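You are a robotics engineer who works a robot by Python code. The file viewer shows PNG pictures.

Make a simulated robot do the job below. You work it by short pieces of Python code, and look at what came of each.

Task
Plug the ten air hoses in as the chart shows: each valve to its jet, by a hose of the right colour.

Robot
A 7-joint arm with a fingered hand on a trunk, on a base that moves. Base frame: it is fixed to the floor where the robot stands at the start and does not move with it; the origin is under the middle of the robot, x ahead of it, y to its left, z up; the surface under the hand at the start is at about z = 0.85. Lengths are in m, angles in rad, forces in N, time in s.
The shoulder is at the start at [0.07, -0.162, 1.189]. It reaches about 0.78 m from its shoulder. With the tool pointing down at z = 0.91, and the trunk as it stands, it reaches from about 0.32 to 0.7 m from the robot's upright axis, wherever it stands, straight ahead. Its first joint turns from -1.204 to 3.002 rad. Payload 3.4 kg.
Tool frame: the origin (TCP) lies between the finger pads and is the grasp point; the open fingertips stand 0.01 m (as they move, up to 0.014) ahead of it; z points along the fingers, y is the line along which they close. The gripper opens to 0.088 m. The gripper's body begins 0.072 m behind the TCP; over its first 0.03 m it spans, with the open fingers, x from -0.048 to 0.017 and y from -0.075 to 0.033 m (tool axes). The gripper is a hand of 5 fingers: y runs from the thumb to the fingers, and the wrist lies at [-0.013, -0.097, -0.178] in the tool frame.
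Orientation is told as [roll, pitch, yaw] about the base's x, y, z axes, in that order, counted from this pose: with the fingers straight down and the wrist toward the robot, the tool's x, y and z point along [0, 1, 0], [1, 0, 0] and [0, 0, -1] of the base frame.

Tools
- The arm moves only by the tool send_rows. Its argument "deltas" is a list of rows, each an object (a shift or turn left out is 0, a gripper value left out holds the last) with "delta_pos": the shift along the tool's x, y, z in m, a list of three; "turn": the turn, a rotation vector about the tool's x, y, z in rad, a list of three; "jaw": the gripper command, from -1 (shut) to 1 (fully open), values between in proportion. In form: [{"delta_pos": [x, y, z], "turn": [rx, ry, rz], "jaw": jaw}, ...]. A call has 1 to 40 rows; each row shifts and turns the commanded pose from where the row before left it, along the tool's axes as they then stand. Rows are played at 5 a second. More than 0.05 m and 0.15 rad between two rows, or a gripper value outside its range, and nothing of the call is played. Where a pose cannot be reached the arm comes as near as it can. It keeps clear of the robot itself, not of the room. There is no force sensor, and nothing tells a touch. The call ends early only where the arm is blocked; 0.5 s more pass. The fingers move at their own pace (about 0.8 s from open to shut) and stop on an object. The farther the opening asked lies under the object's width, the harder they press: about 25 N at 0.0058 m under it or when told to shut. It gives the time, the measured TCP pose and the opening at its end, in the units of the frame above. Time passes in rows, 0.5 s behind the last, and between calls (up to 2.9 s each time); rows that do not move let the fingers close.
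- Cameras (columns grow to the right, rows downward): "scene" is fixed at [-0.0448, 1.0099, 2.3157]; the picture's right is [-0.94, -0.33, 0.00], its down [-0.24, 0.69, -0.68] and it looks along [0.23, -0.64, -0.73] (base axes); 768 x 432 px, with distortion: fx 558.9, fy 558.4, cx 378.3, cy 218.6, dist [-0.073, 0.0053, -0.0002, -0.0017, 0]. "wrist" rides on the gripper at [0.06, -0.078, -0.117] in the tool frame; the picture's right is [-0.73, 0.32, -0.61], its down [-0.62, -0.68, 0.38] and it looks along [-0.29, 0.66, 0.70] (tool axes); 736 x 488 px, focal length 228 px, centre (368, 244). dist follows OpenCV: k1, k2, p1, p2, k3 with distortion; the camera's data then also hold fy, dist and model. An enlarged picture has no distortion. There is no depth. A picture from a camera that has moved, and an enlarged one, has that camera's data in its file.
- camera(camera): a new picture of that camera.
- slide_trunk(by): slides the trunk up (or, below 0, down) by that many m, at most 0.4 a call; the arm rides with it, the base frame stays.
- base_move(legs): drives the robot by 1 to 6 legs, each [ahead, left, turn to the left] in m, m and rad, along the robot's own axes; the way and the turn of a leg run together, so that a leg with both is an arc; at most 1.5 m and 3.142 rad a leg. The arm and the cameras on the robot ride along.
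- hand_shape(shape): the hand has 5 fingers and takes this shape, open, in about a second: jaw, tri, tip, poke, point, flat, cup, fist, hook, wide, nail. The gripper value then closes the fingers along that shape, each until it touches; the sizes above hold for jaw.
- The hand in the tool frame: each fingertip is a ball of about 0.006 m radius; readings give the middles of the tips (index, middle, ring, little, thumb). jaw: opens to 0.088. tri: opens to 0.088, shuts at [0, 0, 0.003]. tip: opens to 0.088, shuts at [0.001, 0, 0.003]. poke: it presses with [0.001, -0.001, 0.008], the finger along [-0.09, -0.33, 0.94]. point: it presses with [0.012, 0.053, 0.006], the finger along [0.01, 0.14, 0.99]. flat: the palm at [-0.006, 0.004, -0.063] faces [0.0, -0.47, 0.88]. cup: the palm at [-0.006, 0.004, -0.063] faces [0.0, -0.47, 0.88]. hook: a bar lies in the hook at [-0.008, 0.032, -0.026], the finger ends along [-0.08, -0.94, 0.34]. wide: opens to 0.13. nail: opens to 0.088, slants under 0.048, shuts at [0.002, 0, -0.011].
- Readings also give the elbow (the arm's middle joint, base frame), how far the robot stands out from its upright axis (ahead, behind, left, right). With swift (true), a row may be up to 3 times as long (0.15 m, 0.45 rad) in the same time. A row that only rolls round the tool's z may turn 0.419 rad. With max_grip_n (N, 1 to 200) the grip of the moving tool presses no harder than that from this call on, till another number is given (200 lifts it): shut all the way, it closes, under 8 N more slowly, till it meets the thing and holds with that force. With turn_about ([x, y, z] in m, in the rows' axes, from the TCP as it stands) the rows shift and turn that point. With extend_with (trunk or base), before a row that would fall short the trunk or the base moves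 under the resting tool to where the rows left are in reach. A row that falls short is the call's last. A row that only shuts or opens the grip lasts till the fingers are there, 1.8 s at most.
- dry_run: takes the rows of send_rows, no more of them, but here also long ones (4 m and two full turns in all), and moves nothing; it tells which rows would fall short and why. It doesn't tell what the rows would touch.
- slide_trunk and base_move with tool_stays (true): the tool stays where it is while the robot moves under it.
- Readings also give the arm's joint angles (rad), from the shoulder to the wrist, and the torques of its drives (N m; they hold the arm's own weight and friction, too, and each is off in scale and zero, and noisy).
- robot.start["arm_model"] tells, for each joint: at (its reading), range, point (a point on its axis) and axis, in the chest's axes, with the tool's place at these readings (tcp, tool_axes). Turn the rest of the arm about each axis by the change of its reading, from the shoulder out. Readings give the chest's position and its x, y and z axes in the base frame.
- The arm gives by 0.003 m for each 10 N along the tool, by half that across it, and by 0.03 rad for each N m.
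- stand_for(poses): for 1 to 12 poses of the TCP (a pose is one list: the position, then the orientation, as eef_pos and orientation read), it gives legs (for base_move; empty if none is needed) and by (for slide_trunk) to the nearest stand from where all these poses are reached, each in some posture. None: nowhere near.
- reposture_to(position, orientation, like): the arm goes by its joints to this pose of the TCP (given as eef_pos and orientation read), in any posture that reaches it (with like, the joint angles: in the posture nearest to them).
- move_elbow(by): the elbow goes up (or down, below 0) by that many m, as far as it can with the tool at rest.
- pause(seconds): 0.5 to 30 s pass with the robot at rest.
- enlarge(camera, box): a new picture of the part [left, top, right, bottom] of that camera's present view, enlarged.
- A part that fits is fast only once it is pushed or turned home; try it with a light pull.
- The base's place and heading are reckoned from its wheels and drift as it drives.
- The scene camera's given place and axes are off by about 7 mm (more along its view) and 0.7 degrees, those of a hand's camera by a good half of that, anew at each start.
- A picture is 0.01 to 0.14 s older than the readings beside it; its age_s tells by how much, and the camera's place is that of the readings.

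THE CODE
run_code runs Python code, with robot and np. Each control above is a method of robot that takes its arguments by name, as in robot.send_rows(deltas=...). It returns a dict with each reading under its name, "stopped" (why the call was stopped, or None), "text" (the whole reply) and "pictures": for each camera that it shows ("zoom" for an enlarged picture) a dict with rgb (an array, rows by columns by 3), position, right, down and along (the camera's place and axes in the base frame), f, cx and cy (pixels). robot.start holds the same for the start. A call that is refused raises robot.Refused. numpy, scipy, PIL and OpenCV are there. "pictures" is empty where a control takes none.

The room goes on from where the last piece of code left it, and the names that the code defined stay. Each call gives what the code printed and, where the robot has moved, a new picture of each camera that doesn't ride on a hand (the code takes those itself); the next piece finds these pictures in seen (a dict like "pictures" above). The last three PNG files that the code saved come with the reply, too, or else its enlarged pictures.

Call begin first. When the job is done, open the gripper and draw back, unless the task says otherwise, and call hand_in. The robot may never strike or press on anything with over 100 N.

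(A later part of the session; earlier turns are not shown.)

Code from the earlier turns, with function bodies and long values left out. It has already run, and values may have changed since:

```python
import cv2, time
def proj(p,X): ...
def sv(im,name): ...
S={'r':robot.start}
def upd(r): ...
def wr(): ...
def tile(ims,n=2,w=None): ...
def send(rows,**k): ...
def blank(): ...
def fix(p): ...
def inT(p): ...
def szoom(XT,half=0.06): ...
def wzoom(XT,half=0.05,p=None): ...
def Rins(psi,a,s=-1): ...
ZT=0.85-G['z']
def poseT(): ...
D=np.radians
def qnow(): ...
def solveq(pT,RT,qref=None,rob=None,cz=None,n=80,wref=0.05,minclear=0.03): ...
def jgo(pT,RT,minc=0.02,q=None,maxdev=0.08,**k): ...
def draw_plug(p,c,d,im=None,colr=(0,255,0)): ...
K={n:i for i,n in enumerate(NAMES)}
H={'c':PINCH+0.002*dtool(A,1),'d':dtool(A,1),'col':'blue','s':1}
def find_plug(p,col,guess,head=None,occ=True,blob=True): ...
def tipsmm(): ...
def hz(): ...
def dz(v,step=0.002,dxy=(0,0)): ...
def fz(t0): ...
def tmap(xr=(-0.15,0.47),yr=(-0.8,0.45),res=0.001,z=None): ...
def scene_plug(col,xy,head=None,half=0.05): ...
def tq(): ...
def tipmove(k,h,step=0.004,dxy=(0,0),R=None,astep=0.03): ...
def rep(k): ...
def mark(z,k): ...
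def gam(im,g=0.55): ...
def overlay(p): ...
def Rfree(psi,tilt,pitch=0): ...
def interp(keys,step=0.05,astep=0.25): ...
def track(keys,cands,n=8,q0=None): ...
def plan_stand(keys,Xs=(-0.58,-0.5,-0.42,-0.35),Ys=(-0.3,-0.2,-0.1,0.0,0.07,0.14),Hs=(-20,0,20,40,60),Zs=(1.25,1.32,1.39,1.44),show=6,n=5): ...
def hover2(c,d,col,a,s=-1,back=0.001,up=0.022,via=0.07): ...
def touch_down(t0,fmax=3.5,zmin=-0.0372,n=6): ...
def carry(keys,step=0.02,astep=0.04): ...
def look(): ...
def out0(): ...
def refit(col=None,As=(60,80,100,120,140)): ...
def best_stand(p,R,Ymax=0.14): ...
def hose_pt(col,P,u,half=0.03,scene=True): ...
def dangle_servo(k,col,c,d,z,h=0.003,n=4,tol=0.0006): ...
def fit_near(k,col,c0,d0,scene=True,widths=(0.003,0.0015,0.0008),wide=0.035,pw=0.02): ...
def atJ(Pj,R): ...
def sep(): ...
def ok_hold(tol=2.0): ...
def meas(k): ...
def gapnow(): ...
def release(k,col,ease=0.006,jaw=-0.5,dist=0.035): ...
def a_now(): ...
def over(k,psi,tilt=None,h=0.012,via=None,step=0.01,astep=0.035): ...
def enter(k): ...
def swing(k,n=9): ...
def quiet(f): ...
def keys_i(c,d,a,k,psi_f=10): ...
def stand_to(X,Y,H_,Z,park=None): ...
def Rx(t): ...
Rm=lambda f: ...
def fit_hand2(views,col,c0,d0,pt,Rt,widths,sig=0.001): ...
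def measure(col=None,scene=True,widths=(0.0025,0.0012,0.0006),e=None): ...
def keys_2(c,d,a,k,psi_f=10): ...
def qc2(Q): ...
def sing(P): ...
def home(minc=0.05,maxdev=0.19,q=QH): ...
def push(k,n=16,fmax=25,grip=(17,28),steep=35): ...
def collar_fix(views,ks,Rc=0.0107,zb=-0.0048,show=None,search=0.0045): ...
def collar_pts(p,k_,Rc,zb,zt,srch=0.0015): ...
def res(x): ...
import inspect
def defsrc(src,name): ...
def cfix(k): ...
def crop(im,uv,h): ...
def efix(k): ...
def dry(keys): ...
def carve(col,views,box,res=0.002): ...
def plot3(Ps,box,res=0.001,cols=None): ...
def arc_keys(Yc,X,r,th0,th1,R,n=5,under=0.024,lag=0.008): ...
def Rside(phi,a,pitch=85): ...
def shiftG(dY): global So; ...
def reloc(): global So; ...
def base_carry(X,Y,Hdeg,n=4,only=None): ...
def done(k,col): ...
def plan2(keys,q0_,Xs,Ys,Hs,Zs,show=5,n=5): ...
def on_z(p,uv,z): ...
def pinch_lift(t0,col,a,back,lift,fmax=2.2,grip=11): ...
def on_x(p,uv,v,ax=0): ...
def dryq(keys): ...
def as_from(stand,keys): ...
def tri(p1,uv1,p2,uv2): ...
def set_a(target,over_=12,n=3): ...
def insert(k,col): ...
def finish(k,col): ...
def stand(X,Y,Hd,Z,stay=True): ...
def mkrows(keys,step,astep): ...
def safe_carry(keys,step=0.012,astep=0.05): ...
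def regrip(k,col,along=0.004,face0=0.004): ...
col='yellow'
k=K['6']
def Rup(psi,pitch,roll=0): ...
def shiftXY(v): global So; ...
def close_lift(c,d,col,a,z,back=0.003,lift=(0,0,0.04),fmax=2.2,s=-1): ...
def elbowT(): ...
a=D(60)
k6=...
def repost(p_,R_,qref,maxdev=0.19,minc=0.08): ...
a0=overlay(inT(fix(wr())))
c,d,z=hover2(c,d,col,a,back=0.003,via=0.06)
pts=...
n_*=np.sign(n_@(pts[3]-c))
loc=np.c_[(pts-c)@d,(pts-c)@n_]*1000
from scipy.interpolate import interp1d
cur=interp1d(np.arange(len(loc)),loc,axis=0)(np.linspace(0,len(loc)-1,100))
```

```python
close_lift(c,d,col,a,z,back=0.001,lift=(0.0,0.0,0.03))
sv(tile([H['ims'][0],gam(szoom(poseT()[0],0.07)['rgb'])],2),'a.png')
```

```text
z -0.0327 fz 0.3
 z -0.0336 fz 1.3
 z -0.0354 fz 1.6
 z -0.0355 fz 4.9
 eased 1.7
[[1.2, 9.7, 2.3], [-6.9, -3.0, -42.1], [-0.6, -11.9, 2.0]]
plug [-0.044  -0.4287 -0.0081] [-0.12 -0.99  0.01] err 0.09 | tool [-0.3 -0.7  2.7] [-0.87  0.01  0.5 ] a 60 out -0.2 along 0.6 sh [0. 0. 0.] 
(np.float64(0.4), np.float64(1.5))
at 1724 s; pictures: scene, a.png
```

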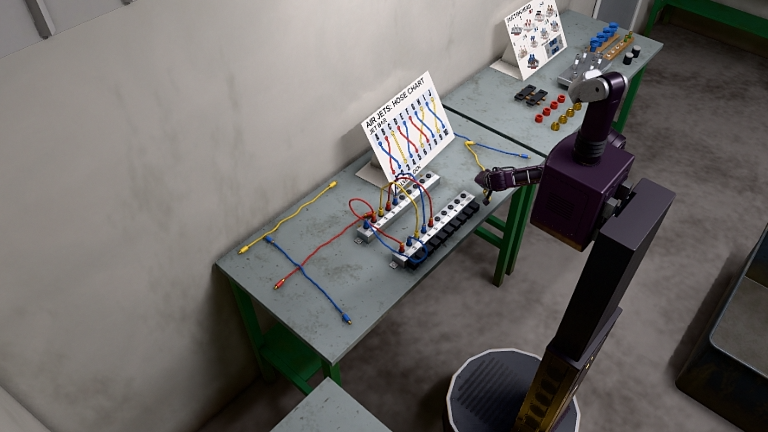

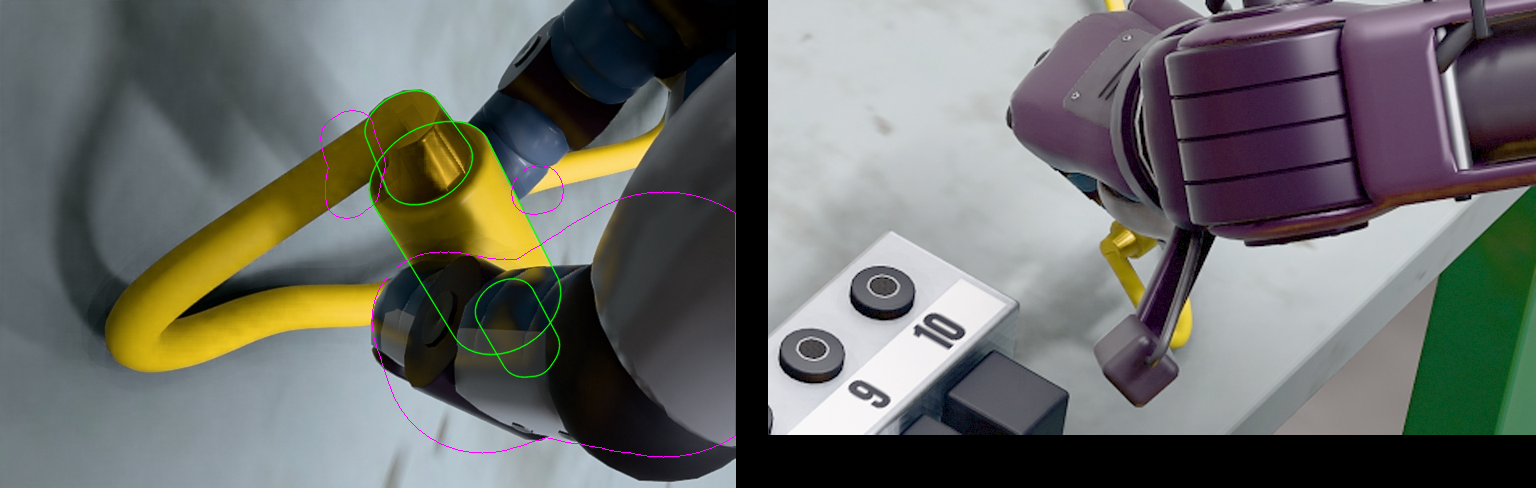

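```python
send([{'jaw':-1}],max_grip_n=15)
safe_carry([([-0.035,-0.43,0.005],Rins(D(0),D(15))),([-0.02,-0.42,0.04],Rins(D(10),D(50)))],step=0.008,astep=0.05); refit(As=(45,60,80,100)); print(qnow().round(2))
pt,Rt=poseT()
sv(tile([H['ims'][0],gam(szoom(pt,0.06)['rgb']),wr()['rgb']],2),'a.png')
```

```text
plug [-0.0234 -0.4208  0.0324] [ 0.07 -0.26 -0.96] err 0.09 | tool [-1.  -0.   3.4] [-0.87  0.04  0.49] a 61 out 0.1 along 1.5 sh [0. 0. 0.] 
(np.float64(0.1), np.float64(1.5))
[ 0.65  0.62 -0.68  0.22  2.25 -1.19 -1.05]
at 1732 s; pictures: scene, a.png
```

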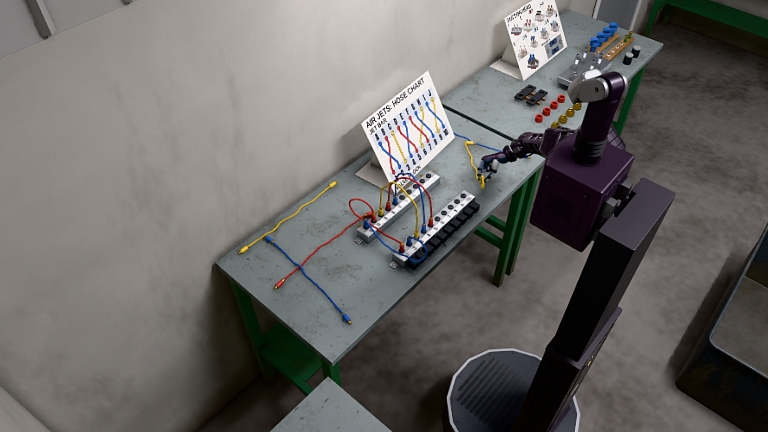

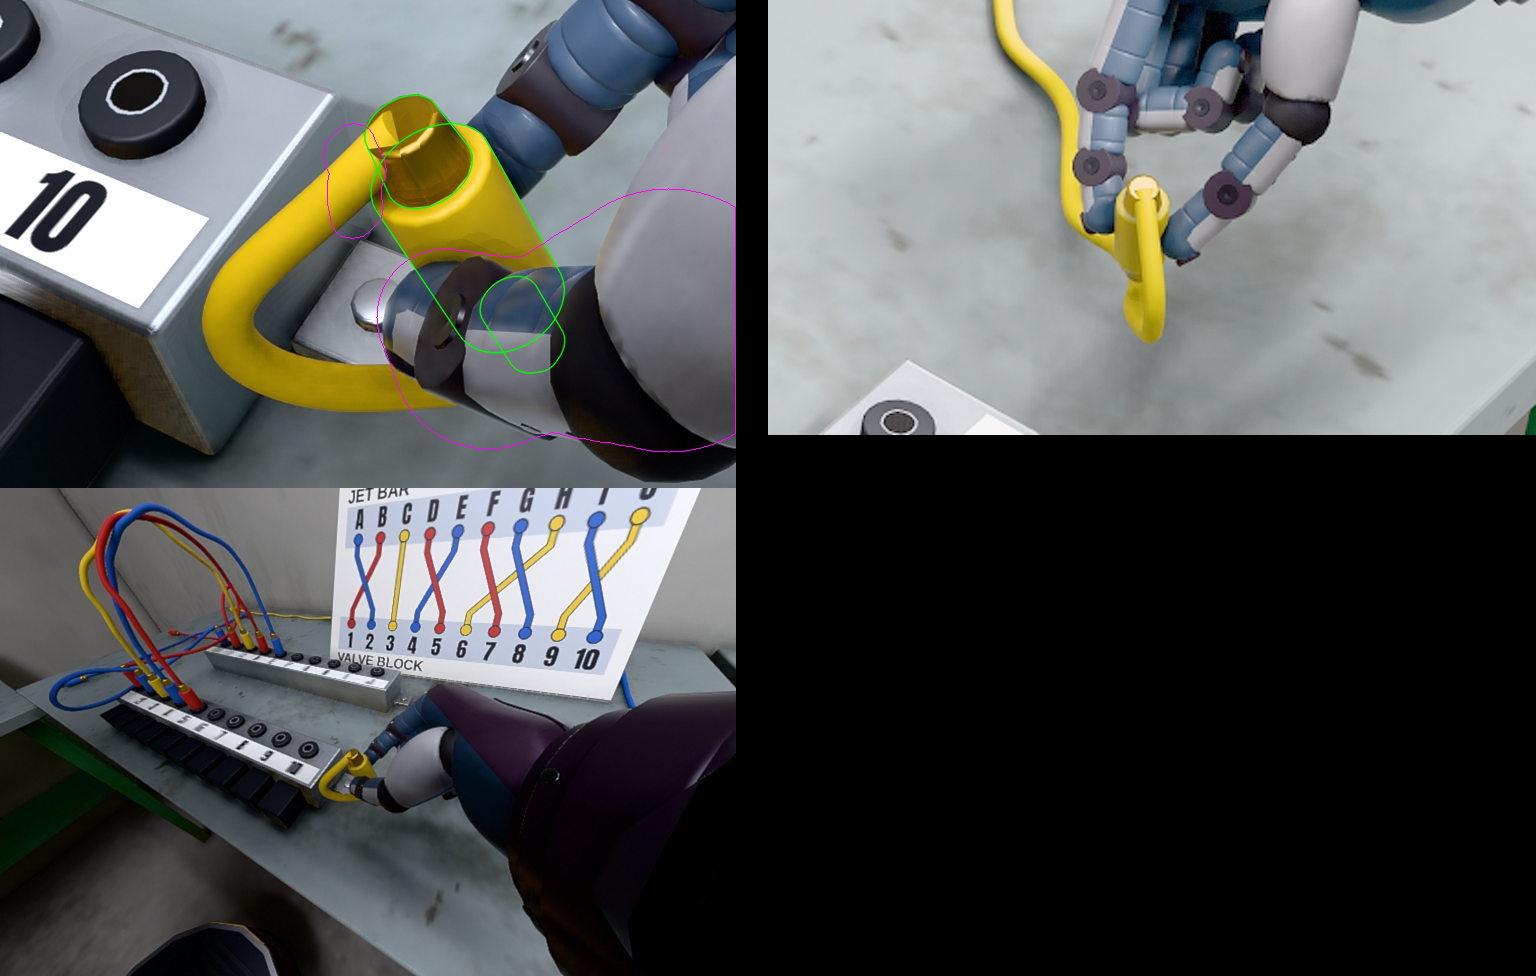

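```python
R6=Rins(D(5),D(52))
keys=[([0.02,-0.40,0.075],R6),([0.045,-0.30,0.075],R6),([0.045,-0.192,0.06],R6)]
print(dryq(keys+[([0.045,-0.19,0.027],R6),([0.0,-0.188,0.027],R6)]))
safe_carry(keys,step=0.008); refit(As=(45,60,80,100)); print(qnow().round(2))
pt,Rt=poseT()
sv(tile([H['ims'][0],gam(szoom(pt,0.06)['rgb']),wr()['rgb'],gam(szoom([0.08,-0.38,0],0.16)['rgb'])],2),'a.png')
```

```text
(True, 'every row is in reach')
plug [ 0.0452 -0.1891  0.0588] [ 0.04 -0.15 -0.99] err 0.09 | tool [-0.8 -0.2  3.3] [-0.87  0.02  0.49] a 61 out 0.2 along 1.4 sh [0. 0. 0.] 
(np.float64(0.4), np.float64(1.7))
[ 0.56  0.52 -0.93  0.99  2.15 -0.49 -0.43]
at 1739 s; pictures: scene, a.png
```

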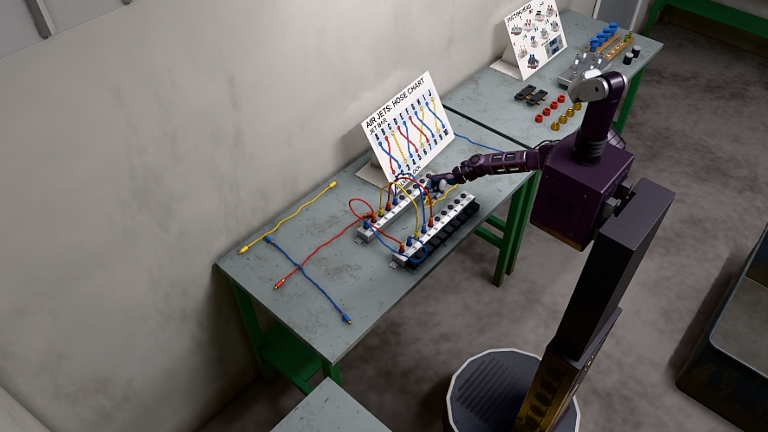

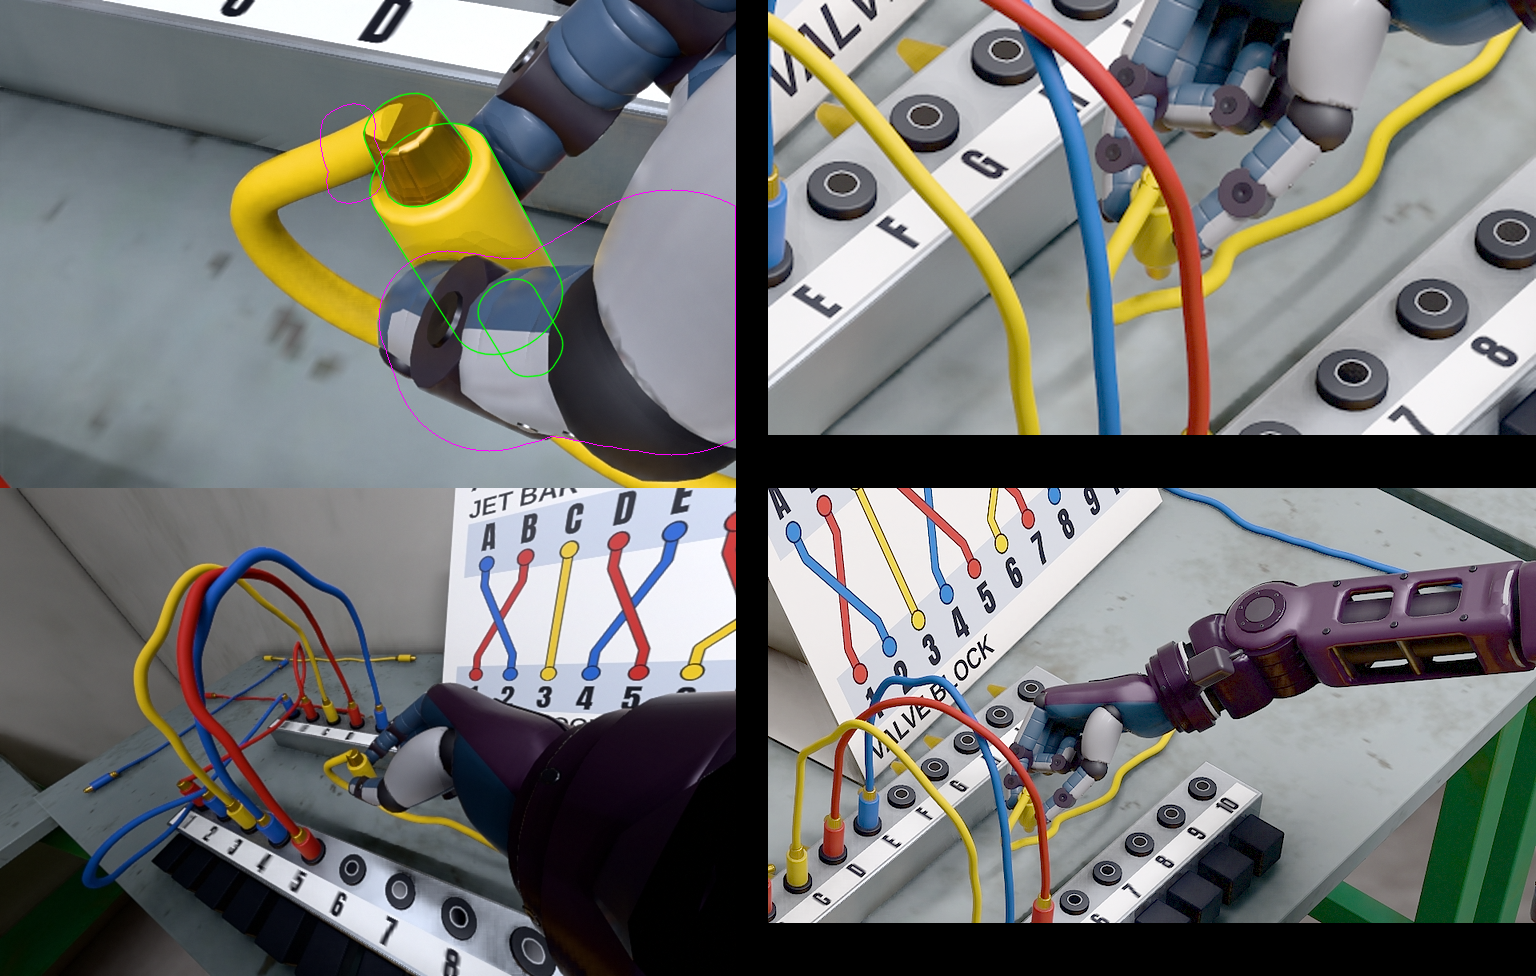

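```python
measure(e=efix(k)); 
tipmove(k,0.002,dxy=(0.04,0.0),step=0.006); tipmove_ok=True
quiet(lambda: measure(e=efix(k))); rep(k)
tipmove(k,0.003,dxy=(0.018,0.0),step=0.004); quiet(lambda: measure(e=efix(k))); rep(k); a1=H['ims'][1]
tipmove(k,0.0065,dxy=(0.012,0.0),step=0.003); quiet(lambda: measure(e=efix(k))); rep(k)
tipmove(k,0.006,dxy=(0.0,0.0),step=0.003); meas(k)
sv(tile([a1,H['ims'][1],H['ims'][0],wr()['rgb']],2),'a.png')
```

```text
plug [ 0.0471 -0.1897  0.0564] [ 0.03 -0.22 -0.97] err 0.40 | tool [-1.9  1.3  5.1] [-0.91 -0.    0.42] a 65 out 1.4 along 3.1 sh [ 0.  -0.5  0.3] e
   tip ball [39.   0.9  4.7] tilt 8.9 gap 13.1 tips [[1.3, 11.4, 3.8], [-0.1, -12.7, 2.3]]
   tip ball [14.7 -3.7  3. ] tilt 13.4 gap 11.3 tips [[1.3, 11.4, 3.8], [-0.1, -12.7, 2.3]]
   tip ball [11.8 -0.   6.5] tilt 13.6 gap 14.8 tips [[1.3, 11.4, 3.8], [-0.1, -12.7, 2.3]]
plug [ 0.0032 -0.1825  0.0258] [ 0.02 -0.15 -0.99] err 0.19 | tool [-0.6  0.2  3.5] [-0.87 -0.01  0.49] a 60 out 0.4 along 1.3 sh [-0.2 -0.3 -0.1] e
   tip ball [3.6 3.1 4.6] tilt 8.6 gap 13.0 tips [[1.3, 11.4, 3.8], [-0.1, -12.7, 2.3]]
at 1744 s; pictures: scene, a.png
```

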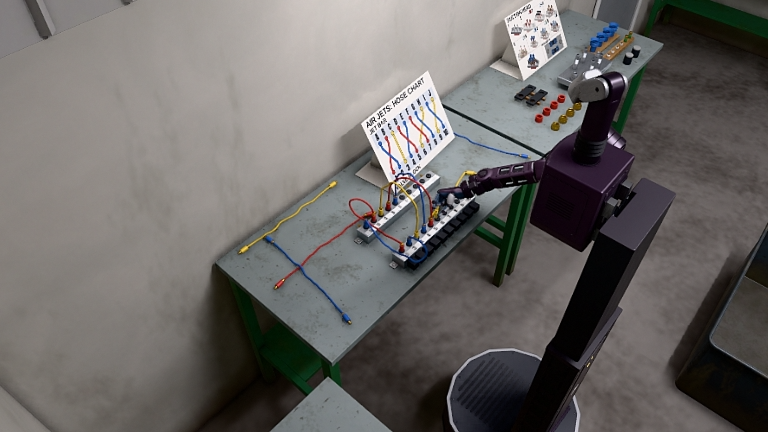

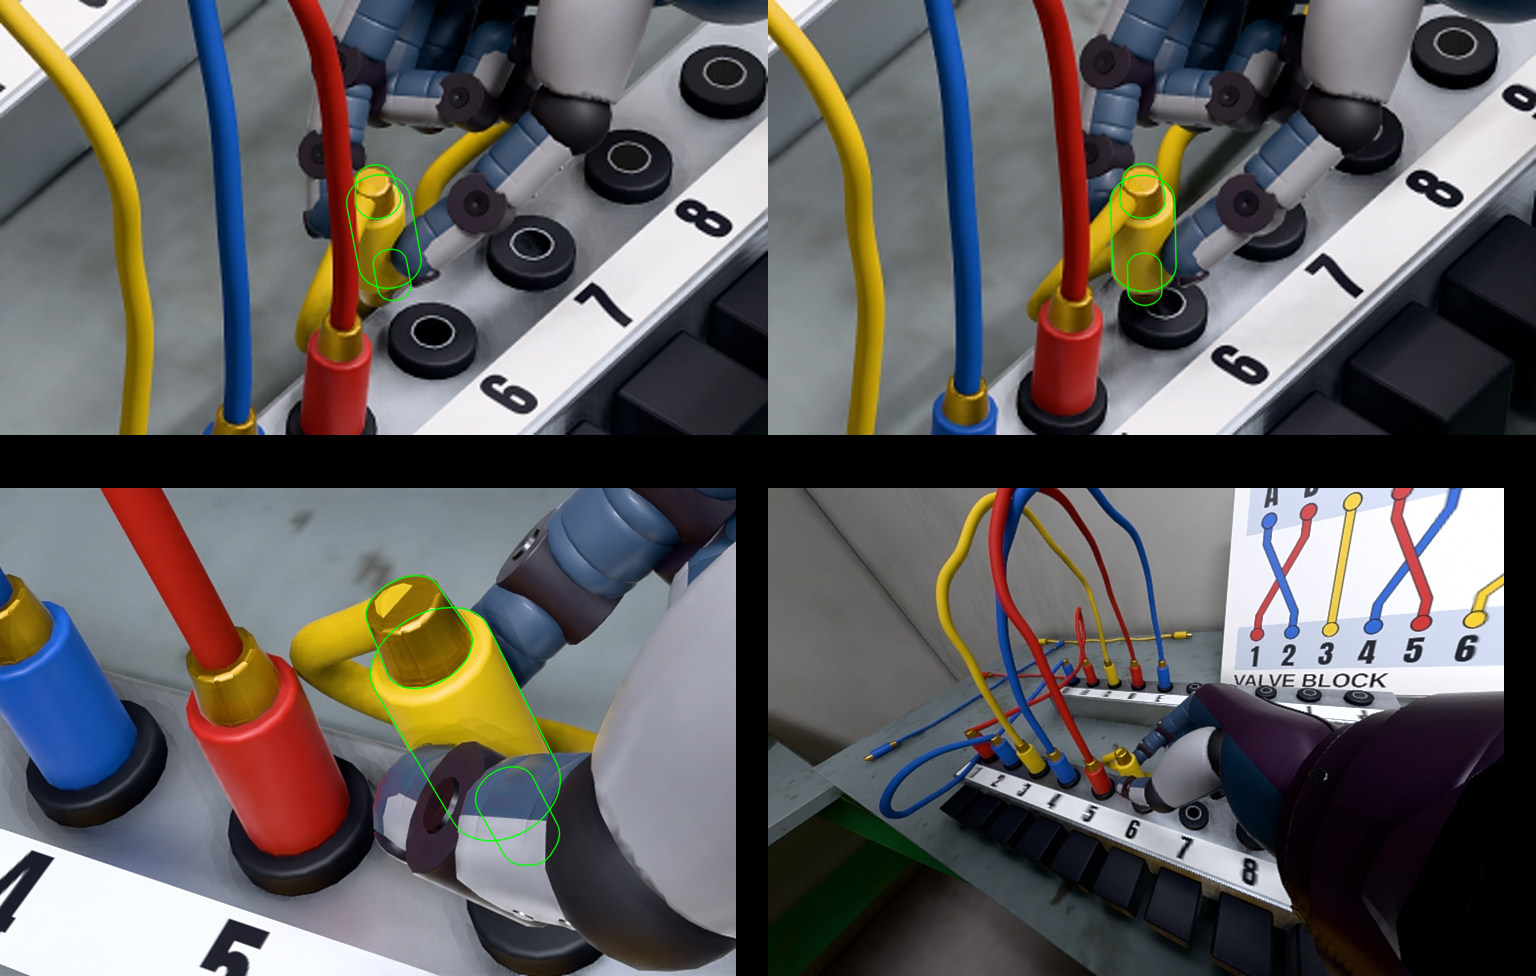

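```python
defsrc(inspect.getsource(enter).replace("tipmove(k,0.0075 if i==0 else 0.006)","tipmove(k,S.get('h0',0.0075) if i==0 else min(0.006,S.get('h0',1)))"),'enter')
S['h0']=0.0052
ok=insert(k,col); S['h0']=0.0075; print(ok,qnow().round(2))
if ok: finish(k,col)
else: sv(tile(H['ims'],2,700),'a.png')
```

```text
plug [-0.0008 -0.1845  0.0277] [ 0.01 -0.15 -0.99] err 0.17 | tool [-0.6  0.   3.5] [-0.87 -0.02  0.49] a 60 out 0.4 along 1.3 sh [-0.3 -0.3 -0.1] e
   tip ball [-0.6  1.   6.4] tilt 8.5 gap 14.8 tips [[1.3, 11.4, 3.8], [-0.1, -12.7, 2.3]]
plug [-0.0003 -0.1857  0.0231] [ 0.03 -0.14 -0.99] err 0.23 | tool [-0.3  0.2  3.3] [-0.87  0.01  0.49] a 60 out 0.4 along 0.9 sh [-0.3 -0.3 -0. ] e
   tip ball [ 0.3 -0.1  1.8] tilt 8.5 gap 10.2 tips [[1.3, 11.4, 3.8], [-0.1, -12.7, 2.3]]
fz 1.6
plug [-0.0003 -0.1858  0.0225] [ 0.04 -0.15 -0.99] err 0.23 | tool [-0.   0.4  3.2] [-0.87  0.01  0.49] a 60 out 0.5 along 0.6 sh [-0.2 -0.3 -0.2] e
   tip ball [ 0.5 -0.3  1.3] tilt 8.6 gap 9.7 tips [[1.3, 11.4, 3.8], [1.3, -12.0, 2.6]]
fz 3.9
plug [-0.0007 -0.1885  0.0221] [ 0.06 -0.07 -1.  ] err 0.26 | tool [ 0.1 -0.3  3. ] [-0.83  0.04  0.55] a 56 out 0.3 along 0.4 sh [-0.2 -0.3 -0.1] e
   tip ball [ 0.7 -1.4  0.7] tilt 5.4 gap 9.2 tips [[0.5, 10.0, 3.4], [1.3, -12.0, 2.6]]
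fz 1.9
plug [-0.0007 -0.1892  0.0221] [ 0.07 -0.06 -1.  ] err 0.28 | tool [-0.  -0.7  3.3] [-0.83  0.05  0.56] a 56 out 0.5 along 0.7 sh [-0.2 -0.2 -0.2] e
   tip ball [ 0.7 -1.8  0.6] tilt 5.2 gap 9.1 tips [[0.5, 10.0, 3.4], [0.1, -12.9, 3.3]]
fz 1.6
plug [ 0.0003 -0.1876  0.0219] [ 0.03 -0.1  -0.99] err 0.26 | tool [ 0.2 -0.5  3.3] [-0.85  0.01  0.53] a 58 out 0.6 along 0.5 sh [-0.1 -0.2 -0. ] e
   tip ball [ 0.9 -1.1  0.5] tilt 5.9 gap 8.9 tips [[0.5, 10.0, 3.4], [1.6, -11.9, 3.1]]
fz 2.8
plug [ 0.0003 -0.1892  0.0215] [ 0.04 -0.05 -1.  ] err 0.27 | tool [ 0.6 -0.4  2.9] [-0.82  0.02  0.57] a 55 out 0.5 along -0.1 sh [-0.2 -0.1 -0.2] e
   tip ball [ 1.1 -1.6  0. ] tilt 3.8 gap 8.5 tips [[0.5, 10.0, 3.4], [0.8, -11.4, 2.3]]
fz 3.1
   gap 6.9 top [ 0.3 -0.6] [ 0.048 -0.057] out -0.1 along -0.3 fz 5.1 tcp z 0.0202 hand 52 err 0.30
   gap 6.5 top [ 0.7 -0.6] [ 0.036 -0.105] out -0.1 along -0.7 fz 4.4 tcp z 0.0188 hand 47 err 0.30
   gap 6.2 top [0.8 0.7] [-0.006 -0.031] out 0.9 along -1.0 fz 4.4 tcp z 0.0189 hand 40 err 0.29
   gap 5.9 top [0.4 0.3] [-0.011  0.002] out 1.0 along -1.2 fz 7.9 tcp z 0.0186 hand 35 err 0.27
   gap 5.3 top [ 0.9 -0.3] [-0.021  0.019] out 1.0 along -1.6 fz 10.5 tcp z 0.0176 hand 35 err 0.27
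   gap 5.0 top [ 0.6 -0.3] [-0.01   0.023] out 1.0 along -1.8 fz 12.9 tcp z 0.0172 hand 35 err 0.28
   gap 4.6 top [0.4 0.1] [0.005 0.004] out 1.0 along -2.0 fz 15.6 tcp z 0.0160 hand 35 err 0.28
   gap 1.4 top [0.2 0.2] [ 0.032 -0.022] out 0.6 along -1.9 fz 11.8 tcp z 0.0137 hand 35 err 0.29
   gap 0.5 top [ 0.6 -0.1] [ 0.032 -0.032] out 0.5 along -1.8 fz 12.2 tcp z 0.0126 hand 35 err 0.30
True [ 0.92  0.63 -1.89  1.24  2.06  0.14  0.06]
fz 2.2
6 gap -0.2 mm tilt [2.2 0.9] xy [ 0.  -0.2] fit 0.30
6 collar gap -0.8 score 1.00 dx 1
at 1762 s; pictures: scene, a.png
```

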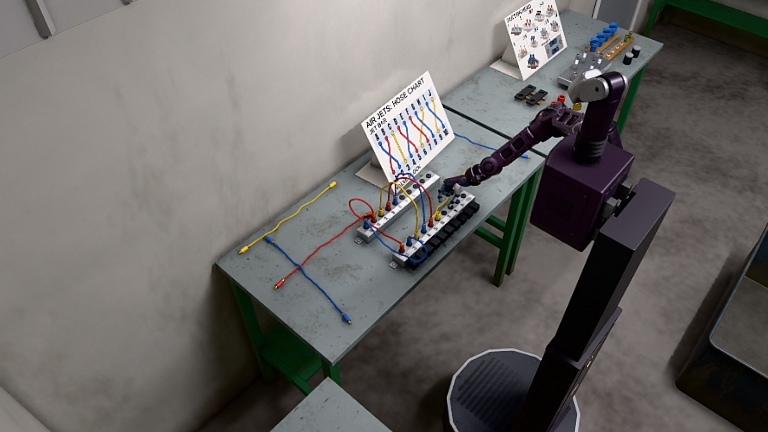

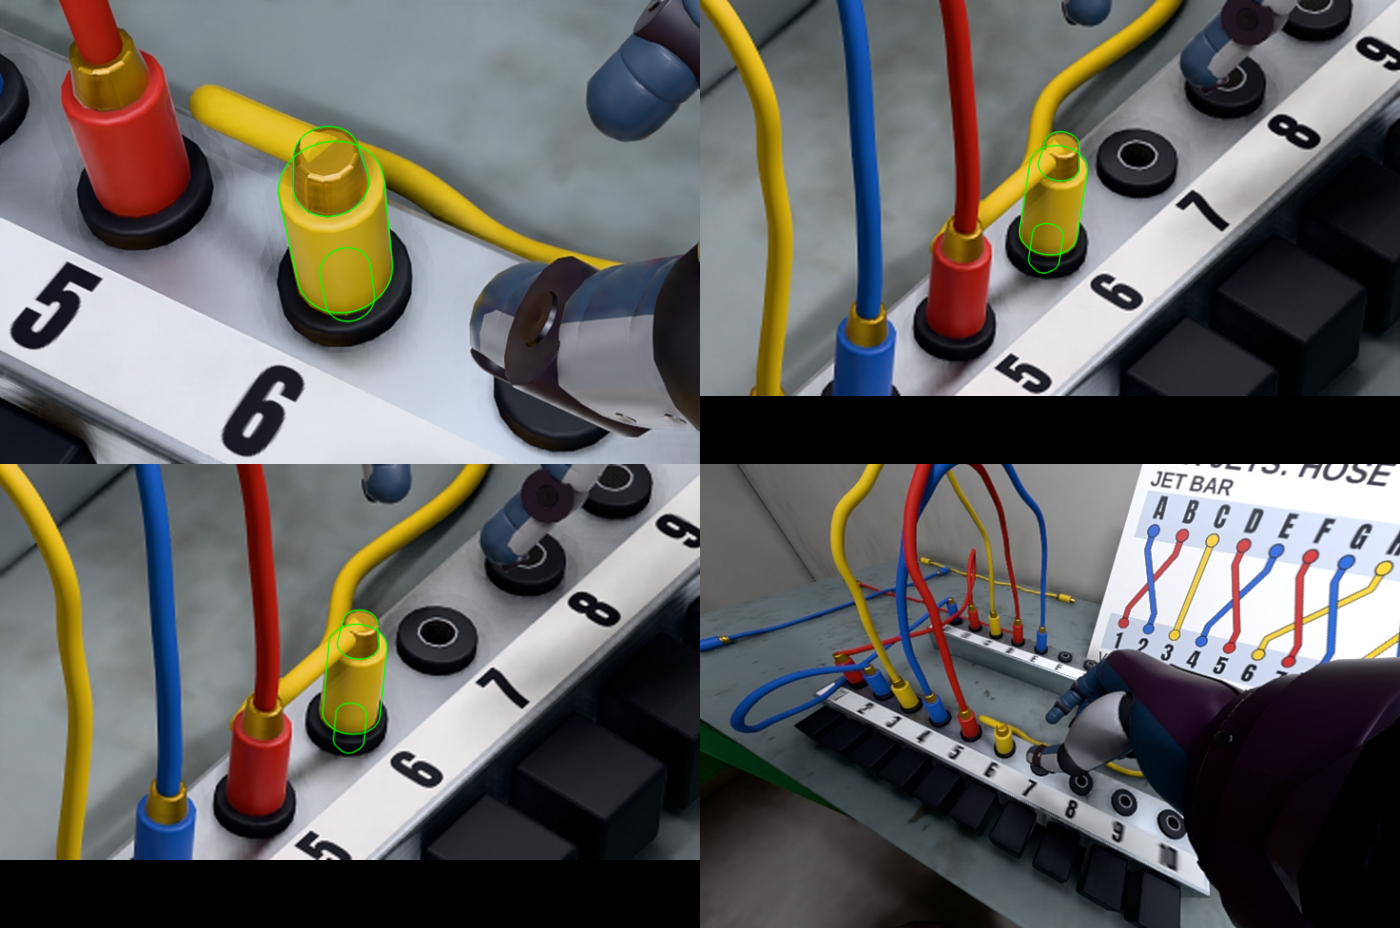

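```python
done(k,'yellow')
pt,Rt=poseT()
safe_carry([(pt+[0,-0.05,0.05],None),([0.03,-0.33,0.27],Rins(D(10),D(30)))],step=0.025,astep=0.1); print(qnow().round(2))
repost([0.08,-0.33,0.28],Rins(D(0),D(10)),[0.9,1.0,-0.9,2.0,0.8,-1.0,0.9])
stand(-0.39,0.135,50,1.32,stay=False)
sv(tmap((-0.12,0.45),(-0.8,-0.1),0.0007),'a.png')
```

```text
[ 1.68  1.13 -2.07  1.66  2.03 -0.42  0.18]
jgo q [ 1.17  0.98 -1.22  1.67  1.05 -1.    0.79] margin 0.41 dev 0.027 clear ('chart', 0.254)
[ 1.83  0.96 -2.07  1.69  1.28 -0.7   0.97]
base [-0.3901  0.1203  0.8986] None
chest 1.321 [ 1.83  0.96 -2.07  1.69  1.26 -0.71  0.98] [0.148 0.429 0.217]
at 1772 s; pictures: scene, a.png
```

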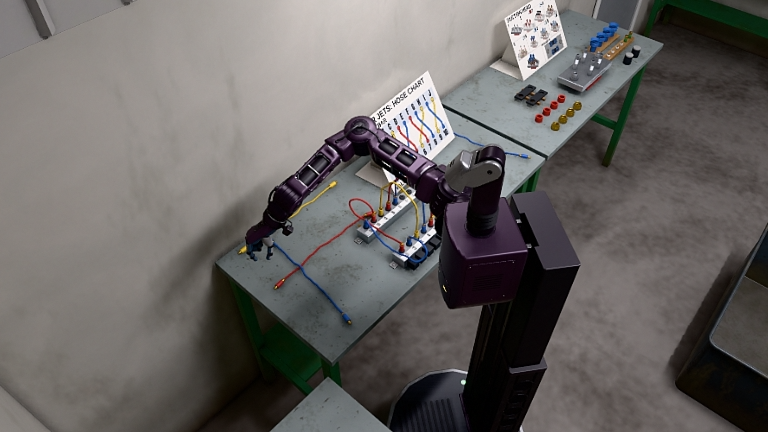

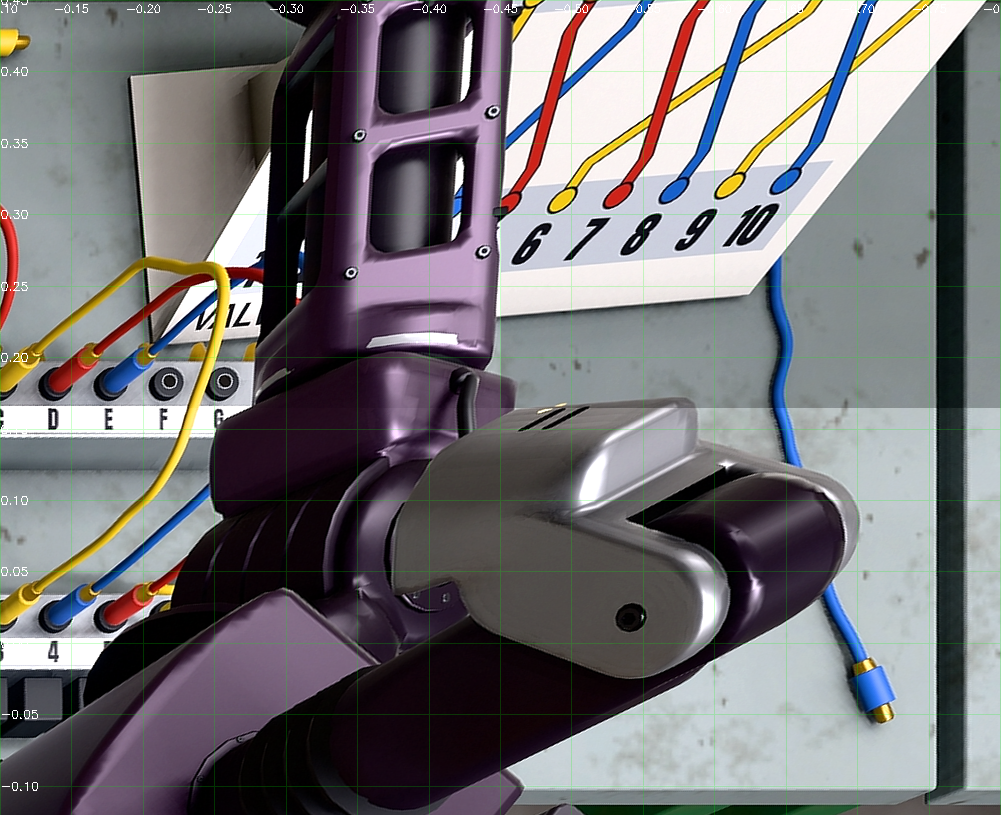

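```python
col='red'; k=K['7']
c,d,hs=scene_plug(col,(0.213,0.34),D(90))
safe_carry([([0.2,0.28,0.1],Rins(D(0),D(0)))],step=0.03,astep=0.12); print(qnow().round(2),elbowT())
z=wzoom(c,0.05); c2,d2,e_=find_plug(z,col,c,D(93),blob=True); print(c2,d2,e_); shiftXY(c2-c)
send([{'jaw':-1}],max_grip_n=8)
Rr=Rup(10,5); P0=np.array([0.195,0.11,-0.031])
keys=[(P0+[0,0.02,0.05],Rr),(P0,Rr),([0.385,0.115,-0.034],Rr),([0.37,0.13,0.03],Rr)]
print(dryq(keys))
sv(tile([draw_plug(z,c2,d2),tmap((0.1,0.47),(-0.15,0.43),0.0008)],2),'a.png')
```

```text
scene plug [ 0.2207  0.3418 -0.0381] [-0.107  0.994  0.   ] 0.2
[ 1.56  1.07 -2.11  1.79  0.73 -1.2   1.98] [0.089 0.041 0.411]
[ 0.2135  0.3569 -0.0381] [-0.1253  0.9921  0.    ] 0.2947847927094817
(True, 'every row is in reach')
at 1776 s; pictures: scene, a.png
```

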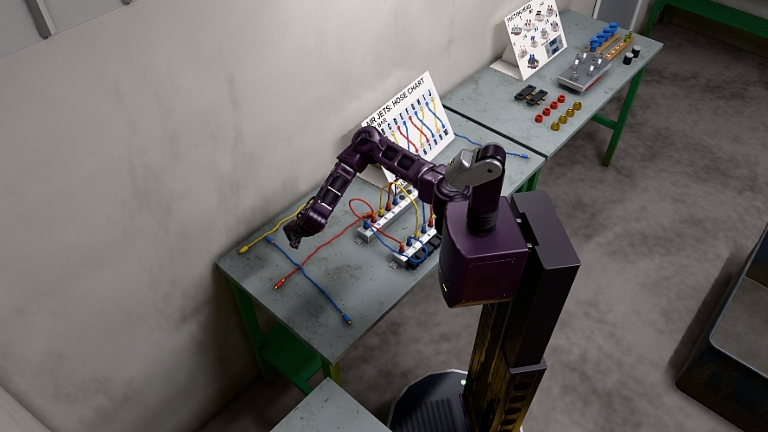

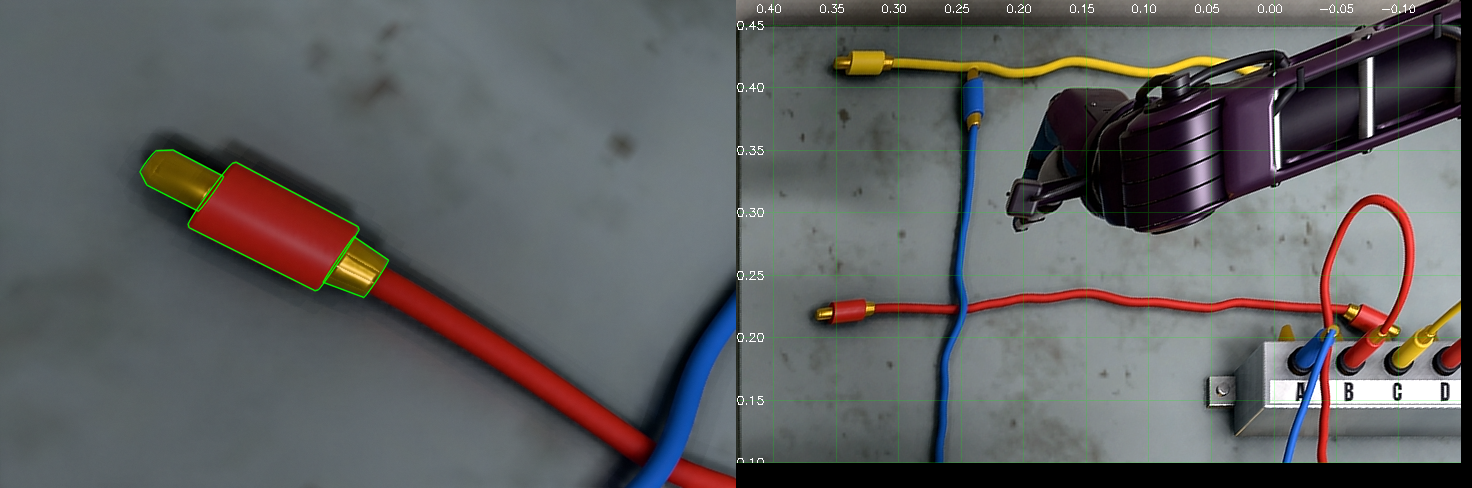

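```python
P0=np.array([0.205,0.128,-0.030])
safe_carry([(P0+[0,0.03,0.05],Rr),(P0,Rr)],step=0.015,astep=0.1); dz(-0.001); t0=tq(); f,zt=touch_down(t0,fmax=2.0)
if f>4: dz(0.001)
z0=poseT()[0][2]+0.0004; print(z0,elbowT())
safe_carry([([0.3,0.115,z0],Rr)],step=0.01); print('z %.4f fz %.1f'%(poseT()[0][2],fz(t0))); a0=gam(szoom([0.29,0.1,-0.03],0.16)['rgb'])
safe_carry([([0.38,0.105,z0],Rr)],step=0.01); print('z %.4f fz %.1f'%(poseT()[0][2],fz(t0)))
safe_carry([([0.365,0.11,-0.025],Rr),([0.3,0.2,0.12],Rr)],step=0.015)
sv(tile([a0,gam(szoom([0.29,0.1,-0.03],0.16)['rgb'])],2),'a.png')
```

```text
z -0.0298 fz 0.7
 z -0.0310 fz 0.4
 z -0.0349 fz -0.3
 z -0.0352 fz 1.1
 z -0.0353 fz 7.0
-0.03377195341881796 [ 0.074 -0.036  0.357]
z -0.0335 fz -2.0
z -0.0326 fz -8.1
at 1797 s; pictures: scene, a.png
```

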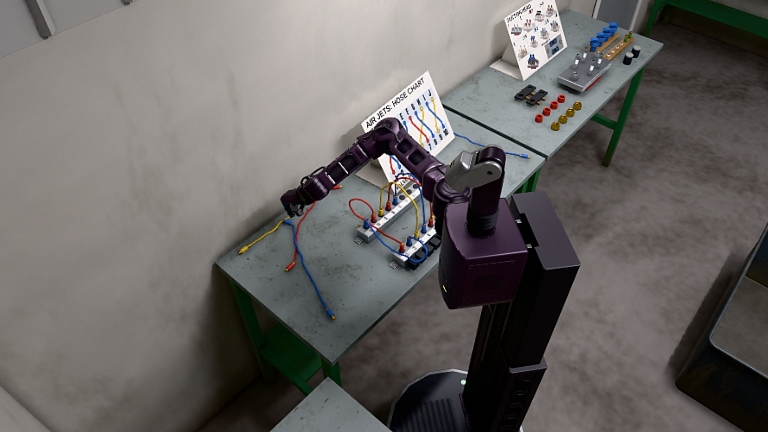

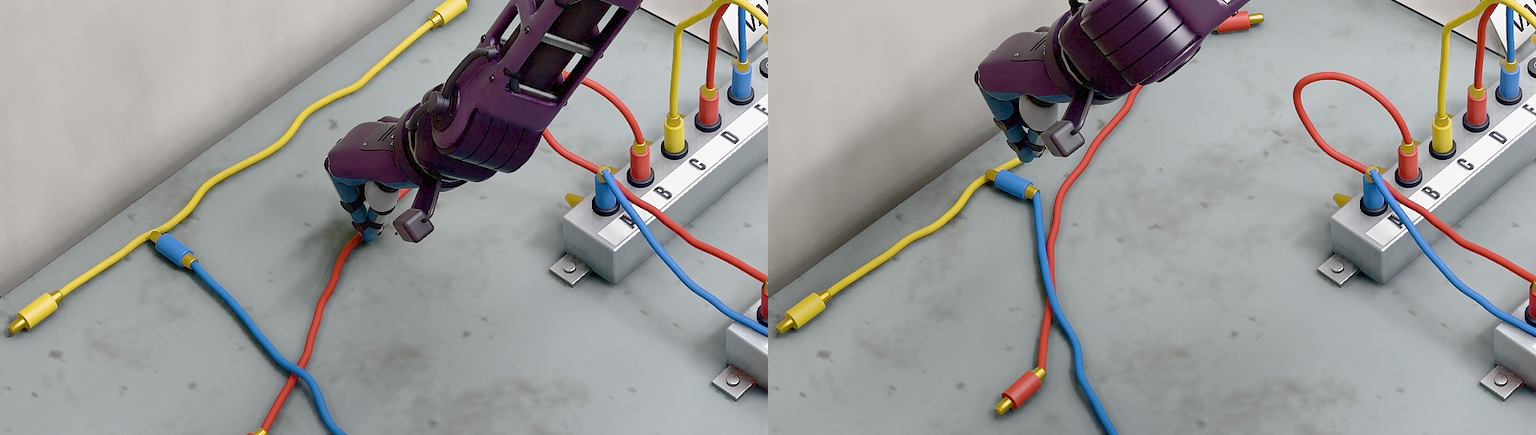

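```python
safe_carry([([0.05,0.2,0.28],Rins(D(0),D(10)))],step=0.03,astep=0.12); print(qnow().round(2))
sv(tmap((-0.08,0.48),(-0.25,0.43),0.0007),'a.png')
```

```text
Traceback (most recent call last):
  File "code311", line 1, in <module>
    safe_carry([([0.05,0.2,0.28],Rins(D(0),D(10)))],step=0.03,astep=0.12); print(qnow().round(2))
    ~~~~~~~~~~^^^^^^^^^^^^^^^^^^^^^^^^^^^^^^^^^^^^^^^^^^^^^^^^^^^^^^^^^^^
  File "code268", line 10, in safe_carry
    if 'every row is in reach' not in t: raise RuntimeError('part %d: '%(i//40)+t[:250])
                                         ^^^^^^^^^^^^^^^^^^^^^^^^^^^^^^^^^^^^^^^^^^^^^^^
RuntimeError: part 0: would fall short: row 7, 8, 9, 10 (row 7: joint 3, 6 at its end (1 is at the shoulder); short by 0.022 m and 0.017 rad; the last pose is in reach with the trunk moved by -0.15 m; with extend_with the robot looks for a place from which the rows are in
at 1799 s; pictures: scene
```

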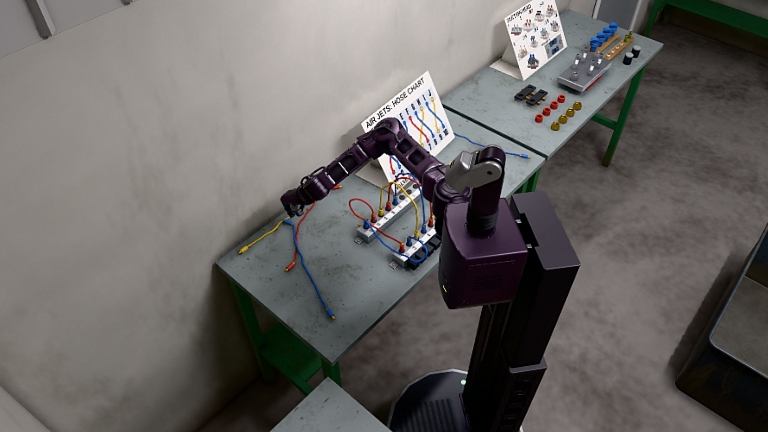

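```python
safe_carry([([0.1,0.38,0.05],Rins(D(20),D(10)))],step=0.03,astep=0.12); print(qnow().round(2),elbowT())
sv(tmap((-0.08,0.48),(-0.25,0.43),0.0007),'a.png')
```

```text
[ 1.32  0.85 -1.97  1.83  0.46 -1.1   2.09] [0.091 0.093 0.361]
at 1809 s; pictures: scene, a.png
```

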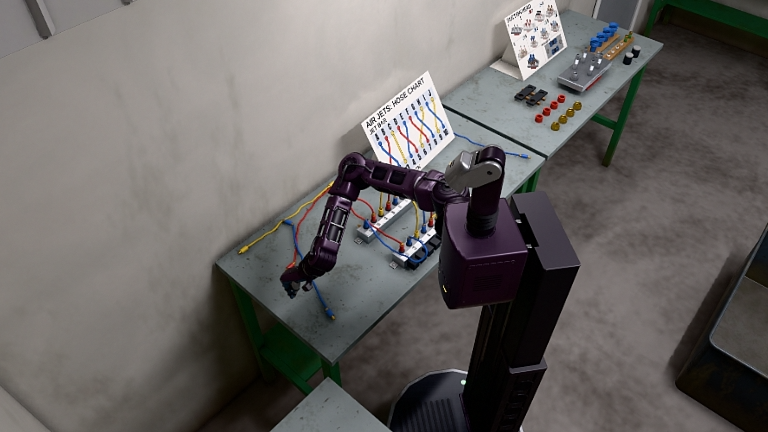

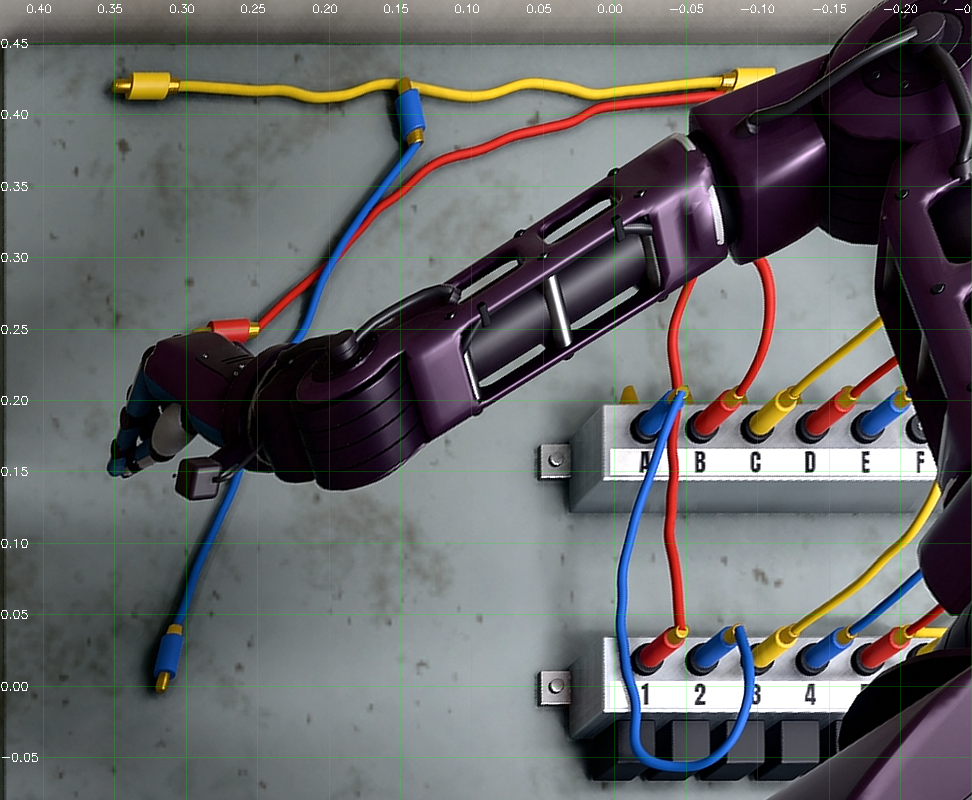

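```python
send([{'jaw':1}],max_grip_n=11); tip=np.array(S['r']['fingertips'])[0]; print(tip)
Rr=Rup(-10,2); P=lambda X,Y,zc: np.array([X,Y,zc])-Rr@tip
zc=ZT+0.0075
keys=[(P(0.36,0.16,0.06),Rr),(P(0.392,0.092,0.0),Rr),(P(0.392,0.092,zc+0.002),Rr)]
print(dryq(keys+[(P(0.33,0.09,zc),Rr)]))
safe_carry(keys[:2],step=0.025,astep=0.1); print(elbowT())
w=wzoom([0.39,0.09,ZT],0.05); im=w['rgb'].copy(); cv2.circle(im,tuple(proj(w,[0.392,0.092,ZT+0.003])[0].round().astype(int).tolist()),8,(0,255,0),2)
sv(tile([im,wr()['rgb']],2),'a.png')
```

```text
[0.0001 0.0481 0.0021]
(True, 'every row is in reach')
[ 0.087 -0.006  0.359]
at 1821 s; pictures: scene, a.png
```

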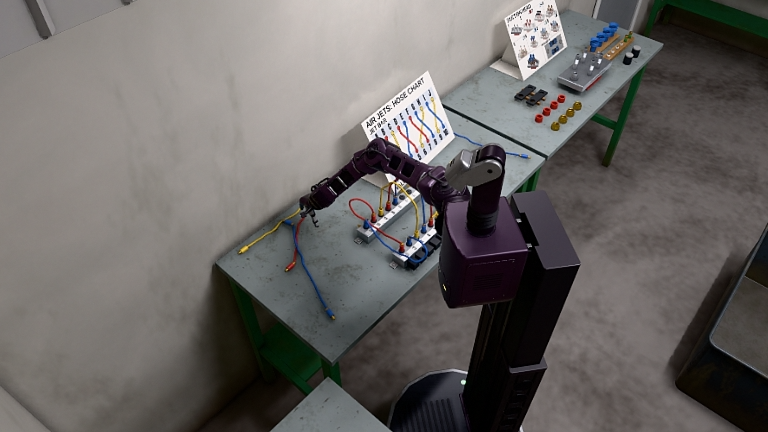

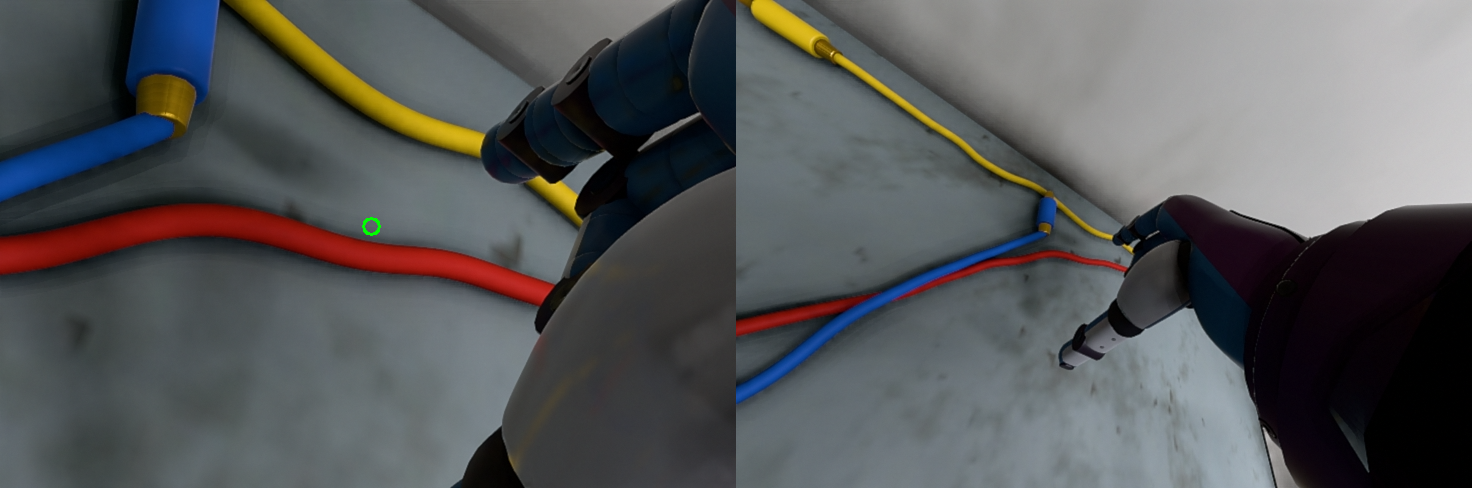

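```python
g_=on_z(w,(395,188),ZT+0.003); print(g_)
safe_carry([(P(g_[0],g_[1],-0.015),Rr),(P(g_[0],g_[1],zc+0.002),Rr)],step=0.008); dz(-0.0005); t0=tq()
for i in range(4):
    dz(-0.001); f=fz(t0); zt=(poseT()[0]+poseT()[1]@tip)[2]; print('%.4f %.1f'%(zt,f))
    if f>2.5 or zt<ZT+0.0062: break
pt,Rt=poseT(); safe_carry([(pt+[-0.045,0.0,0.0004],None)],step=0.003); upd(robot.pause(seconds=1.0))
safe_carry([(pt+[-0.04,0.0,0.012],None),(pt+[-0.04,0.04,0.08],None)],step=0.01)
send([{'jaw':-0.5}])
sv(tile([wzoom([0.35,-0.08,ZT],0.07)['rgb'],gam(szoom([0.33,0.0,-0.03],0.16)['rgb']),wr()['rgb']],2),'a.png')
```

```text
[ 0.404   0.0887 -0.0424]
-0.0359 0.2
-0.0360 0.8
-0.0366 1.3
-0.0371 2.3
at 1838 s; pictures: scene, a.png
```

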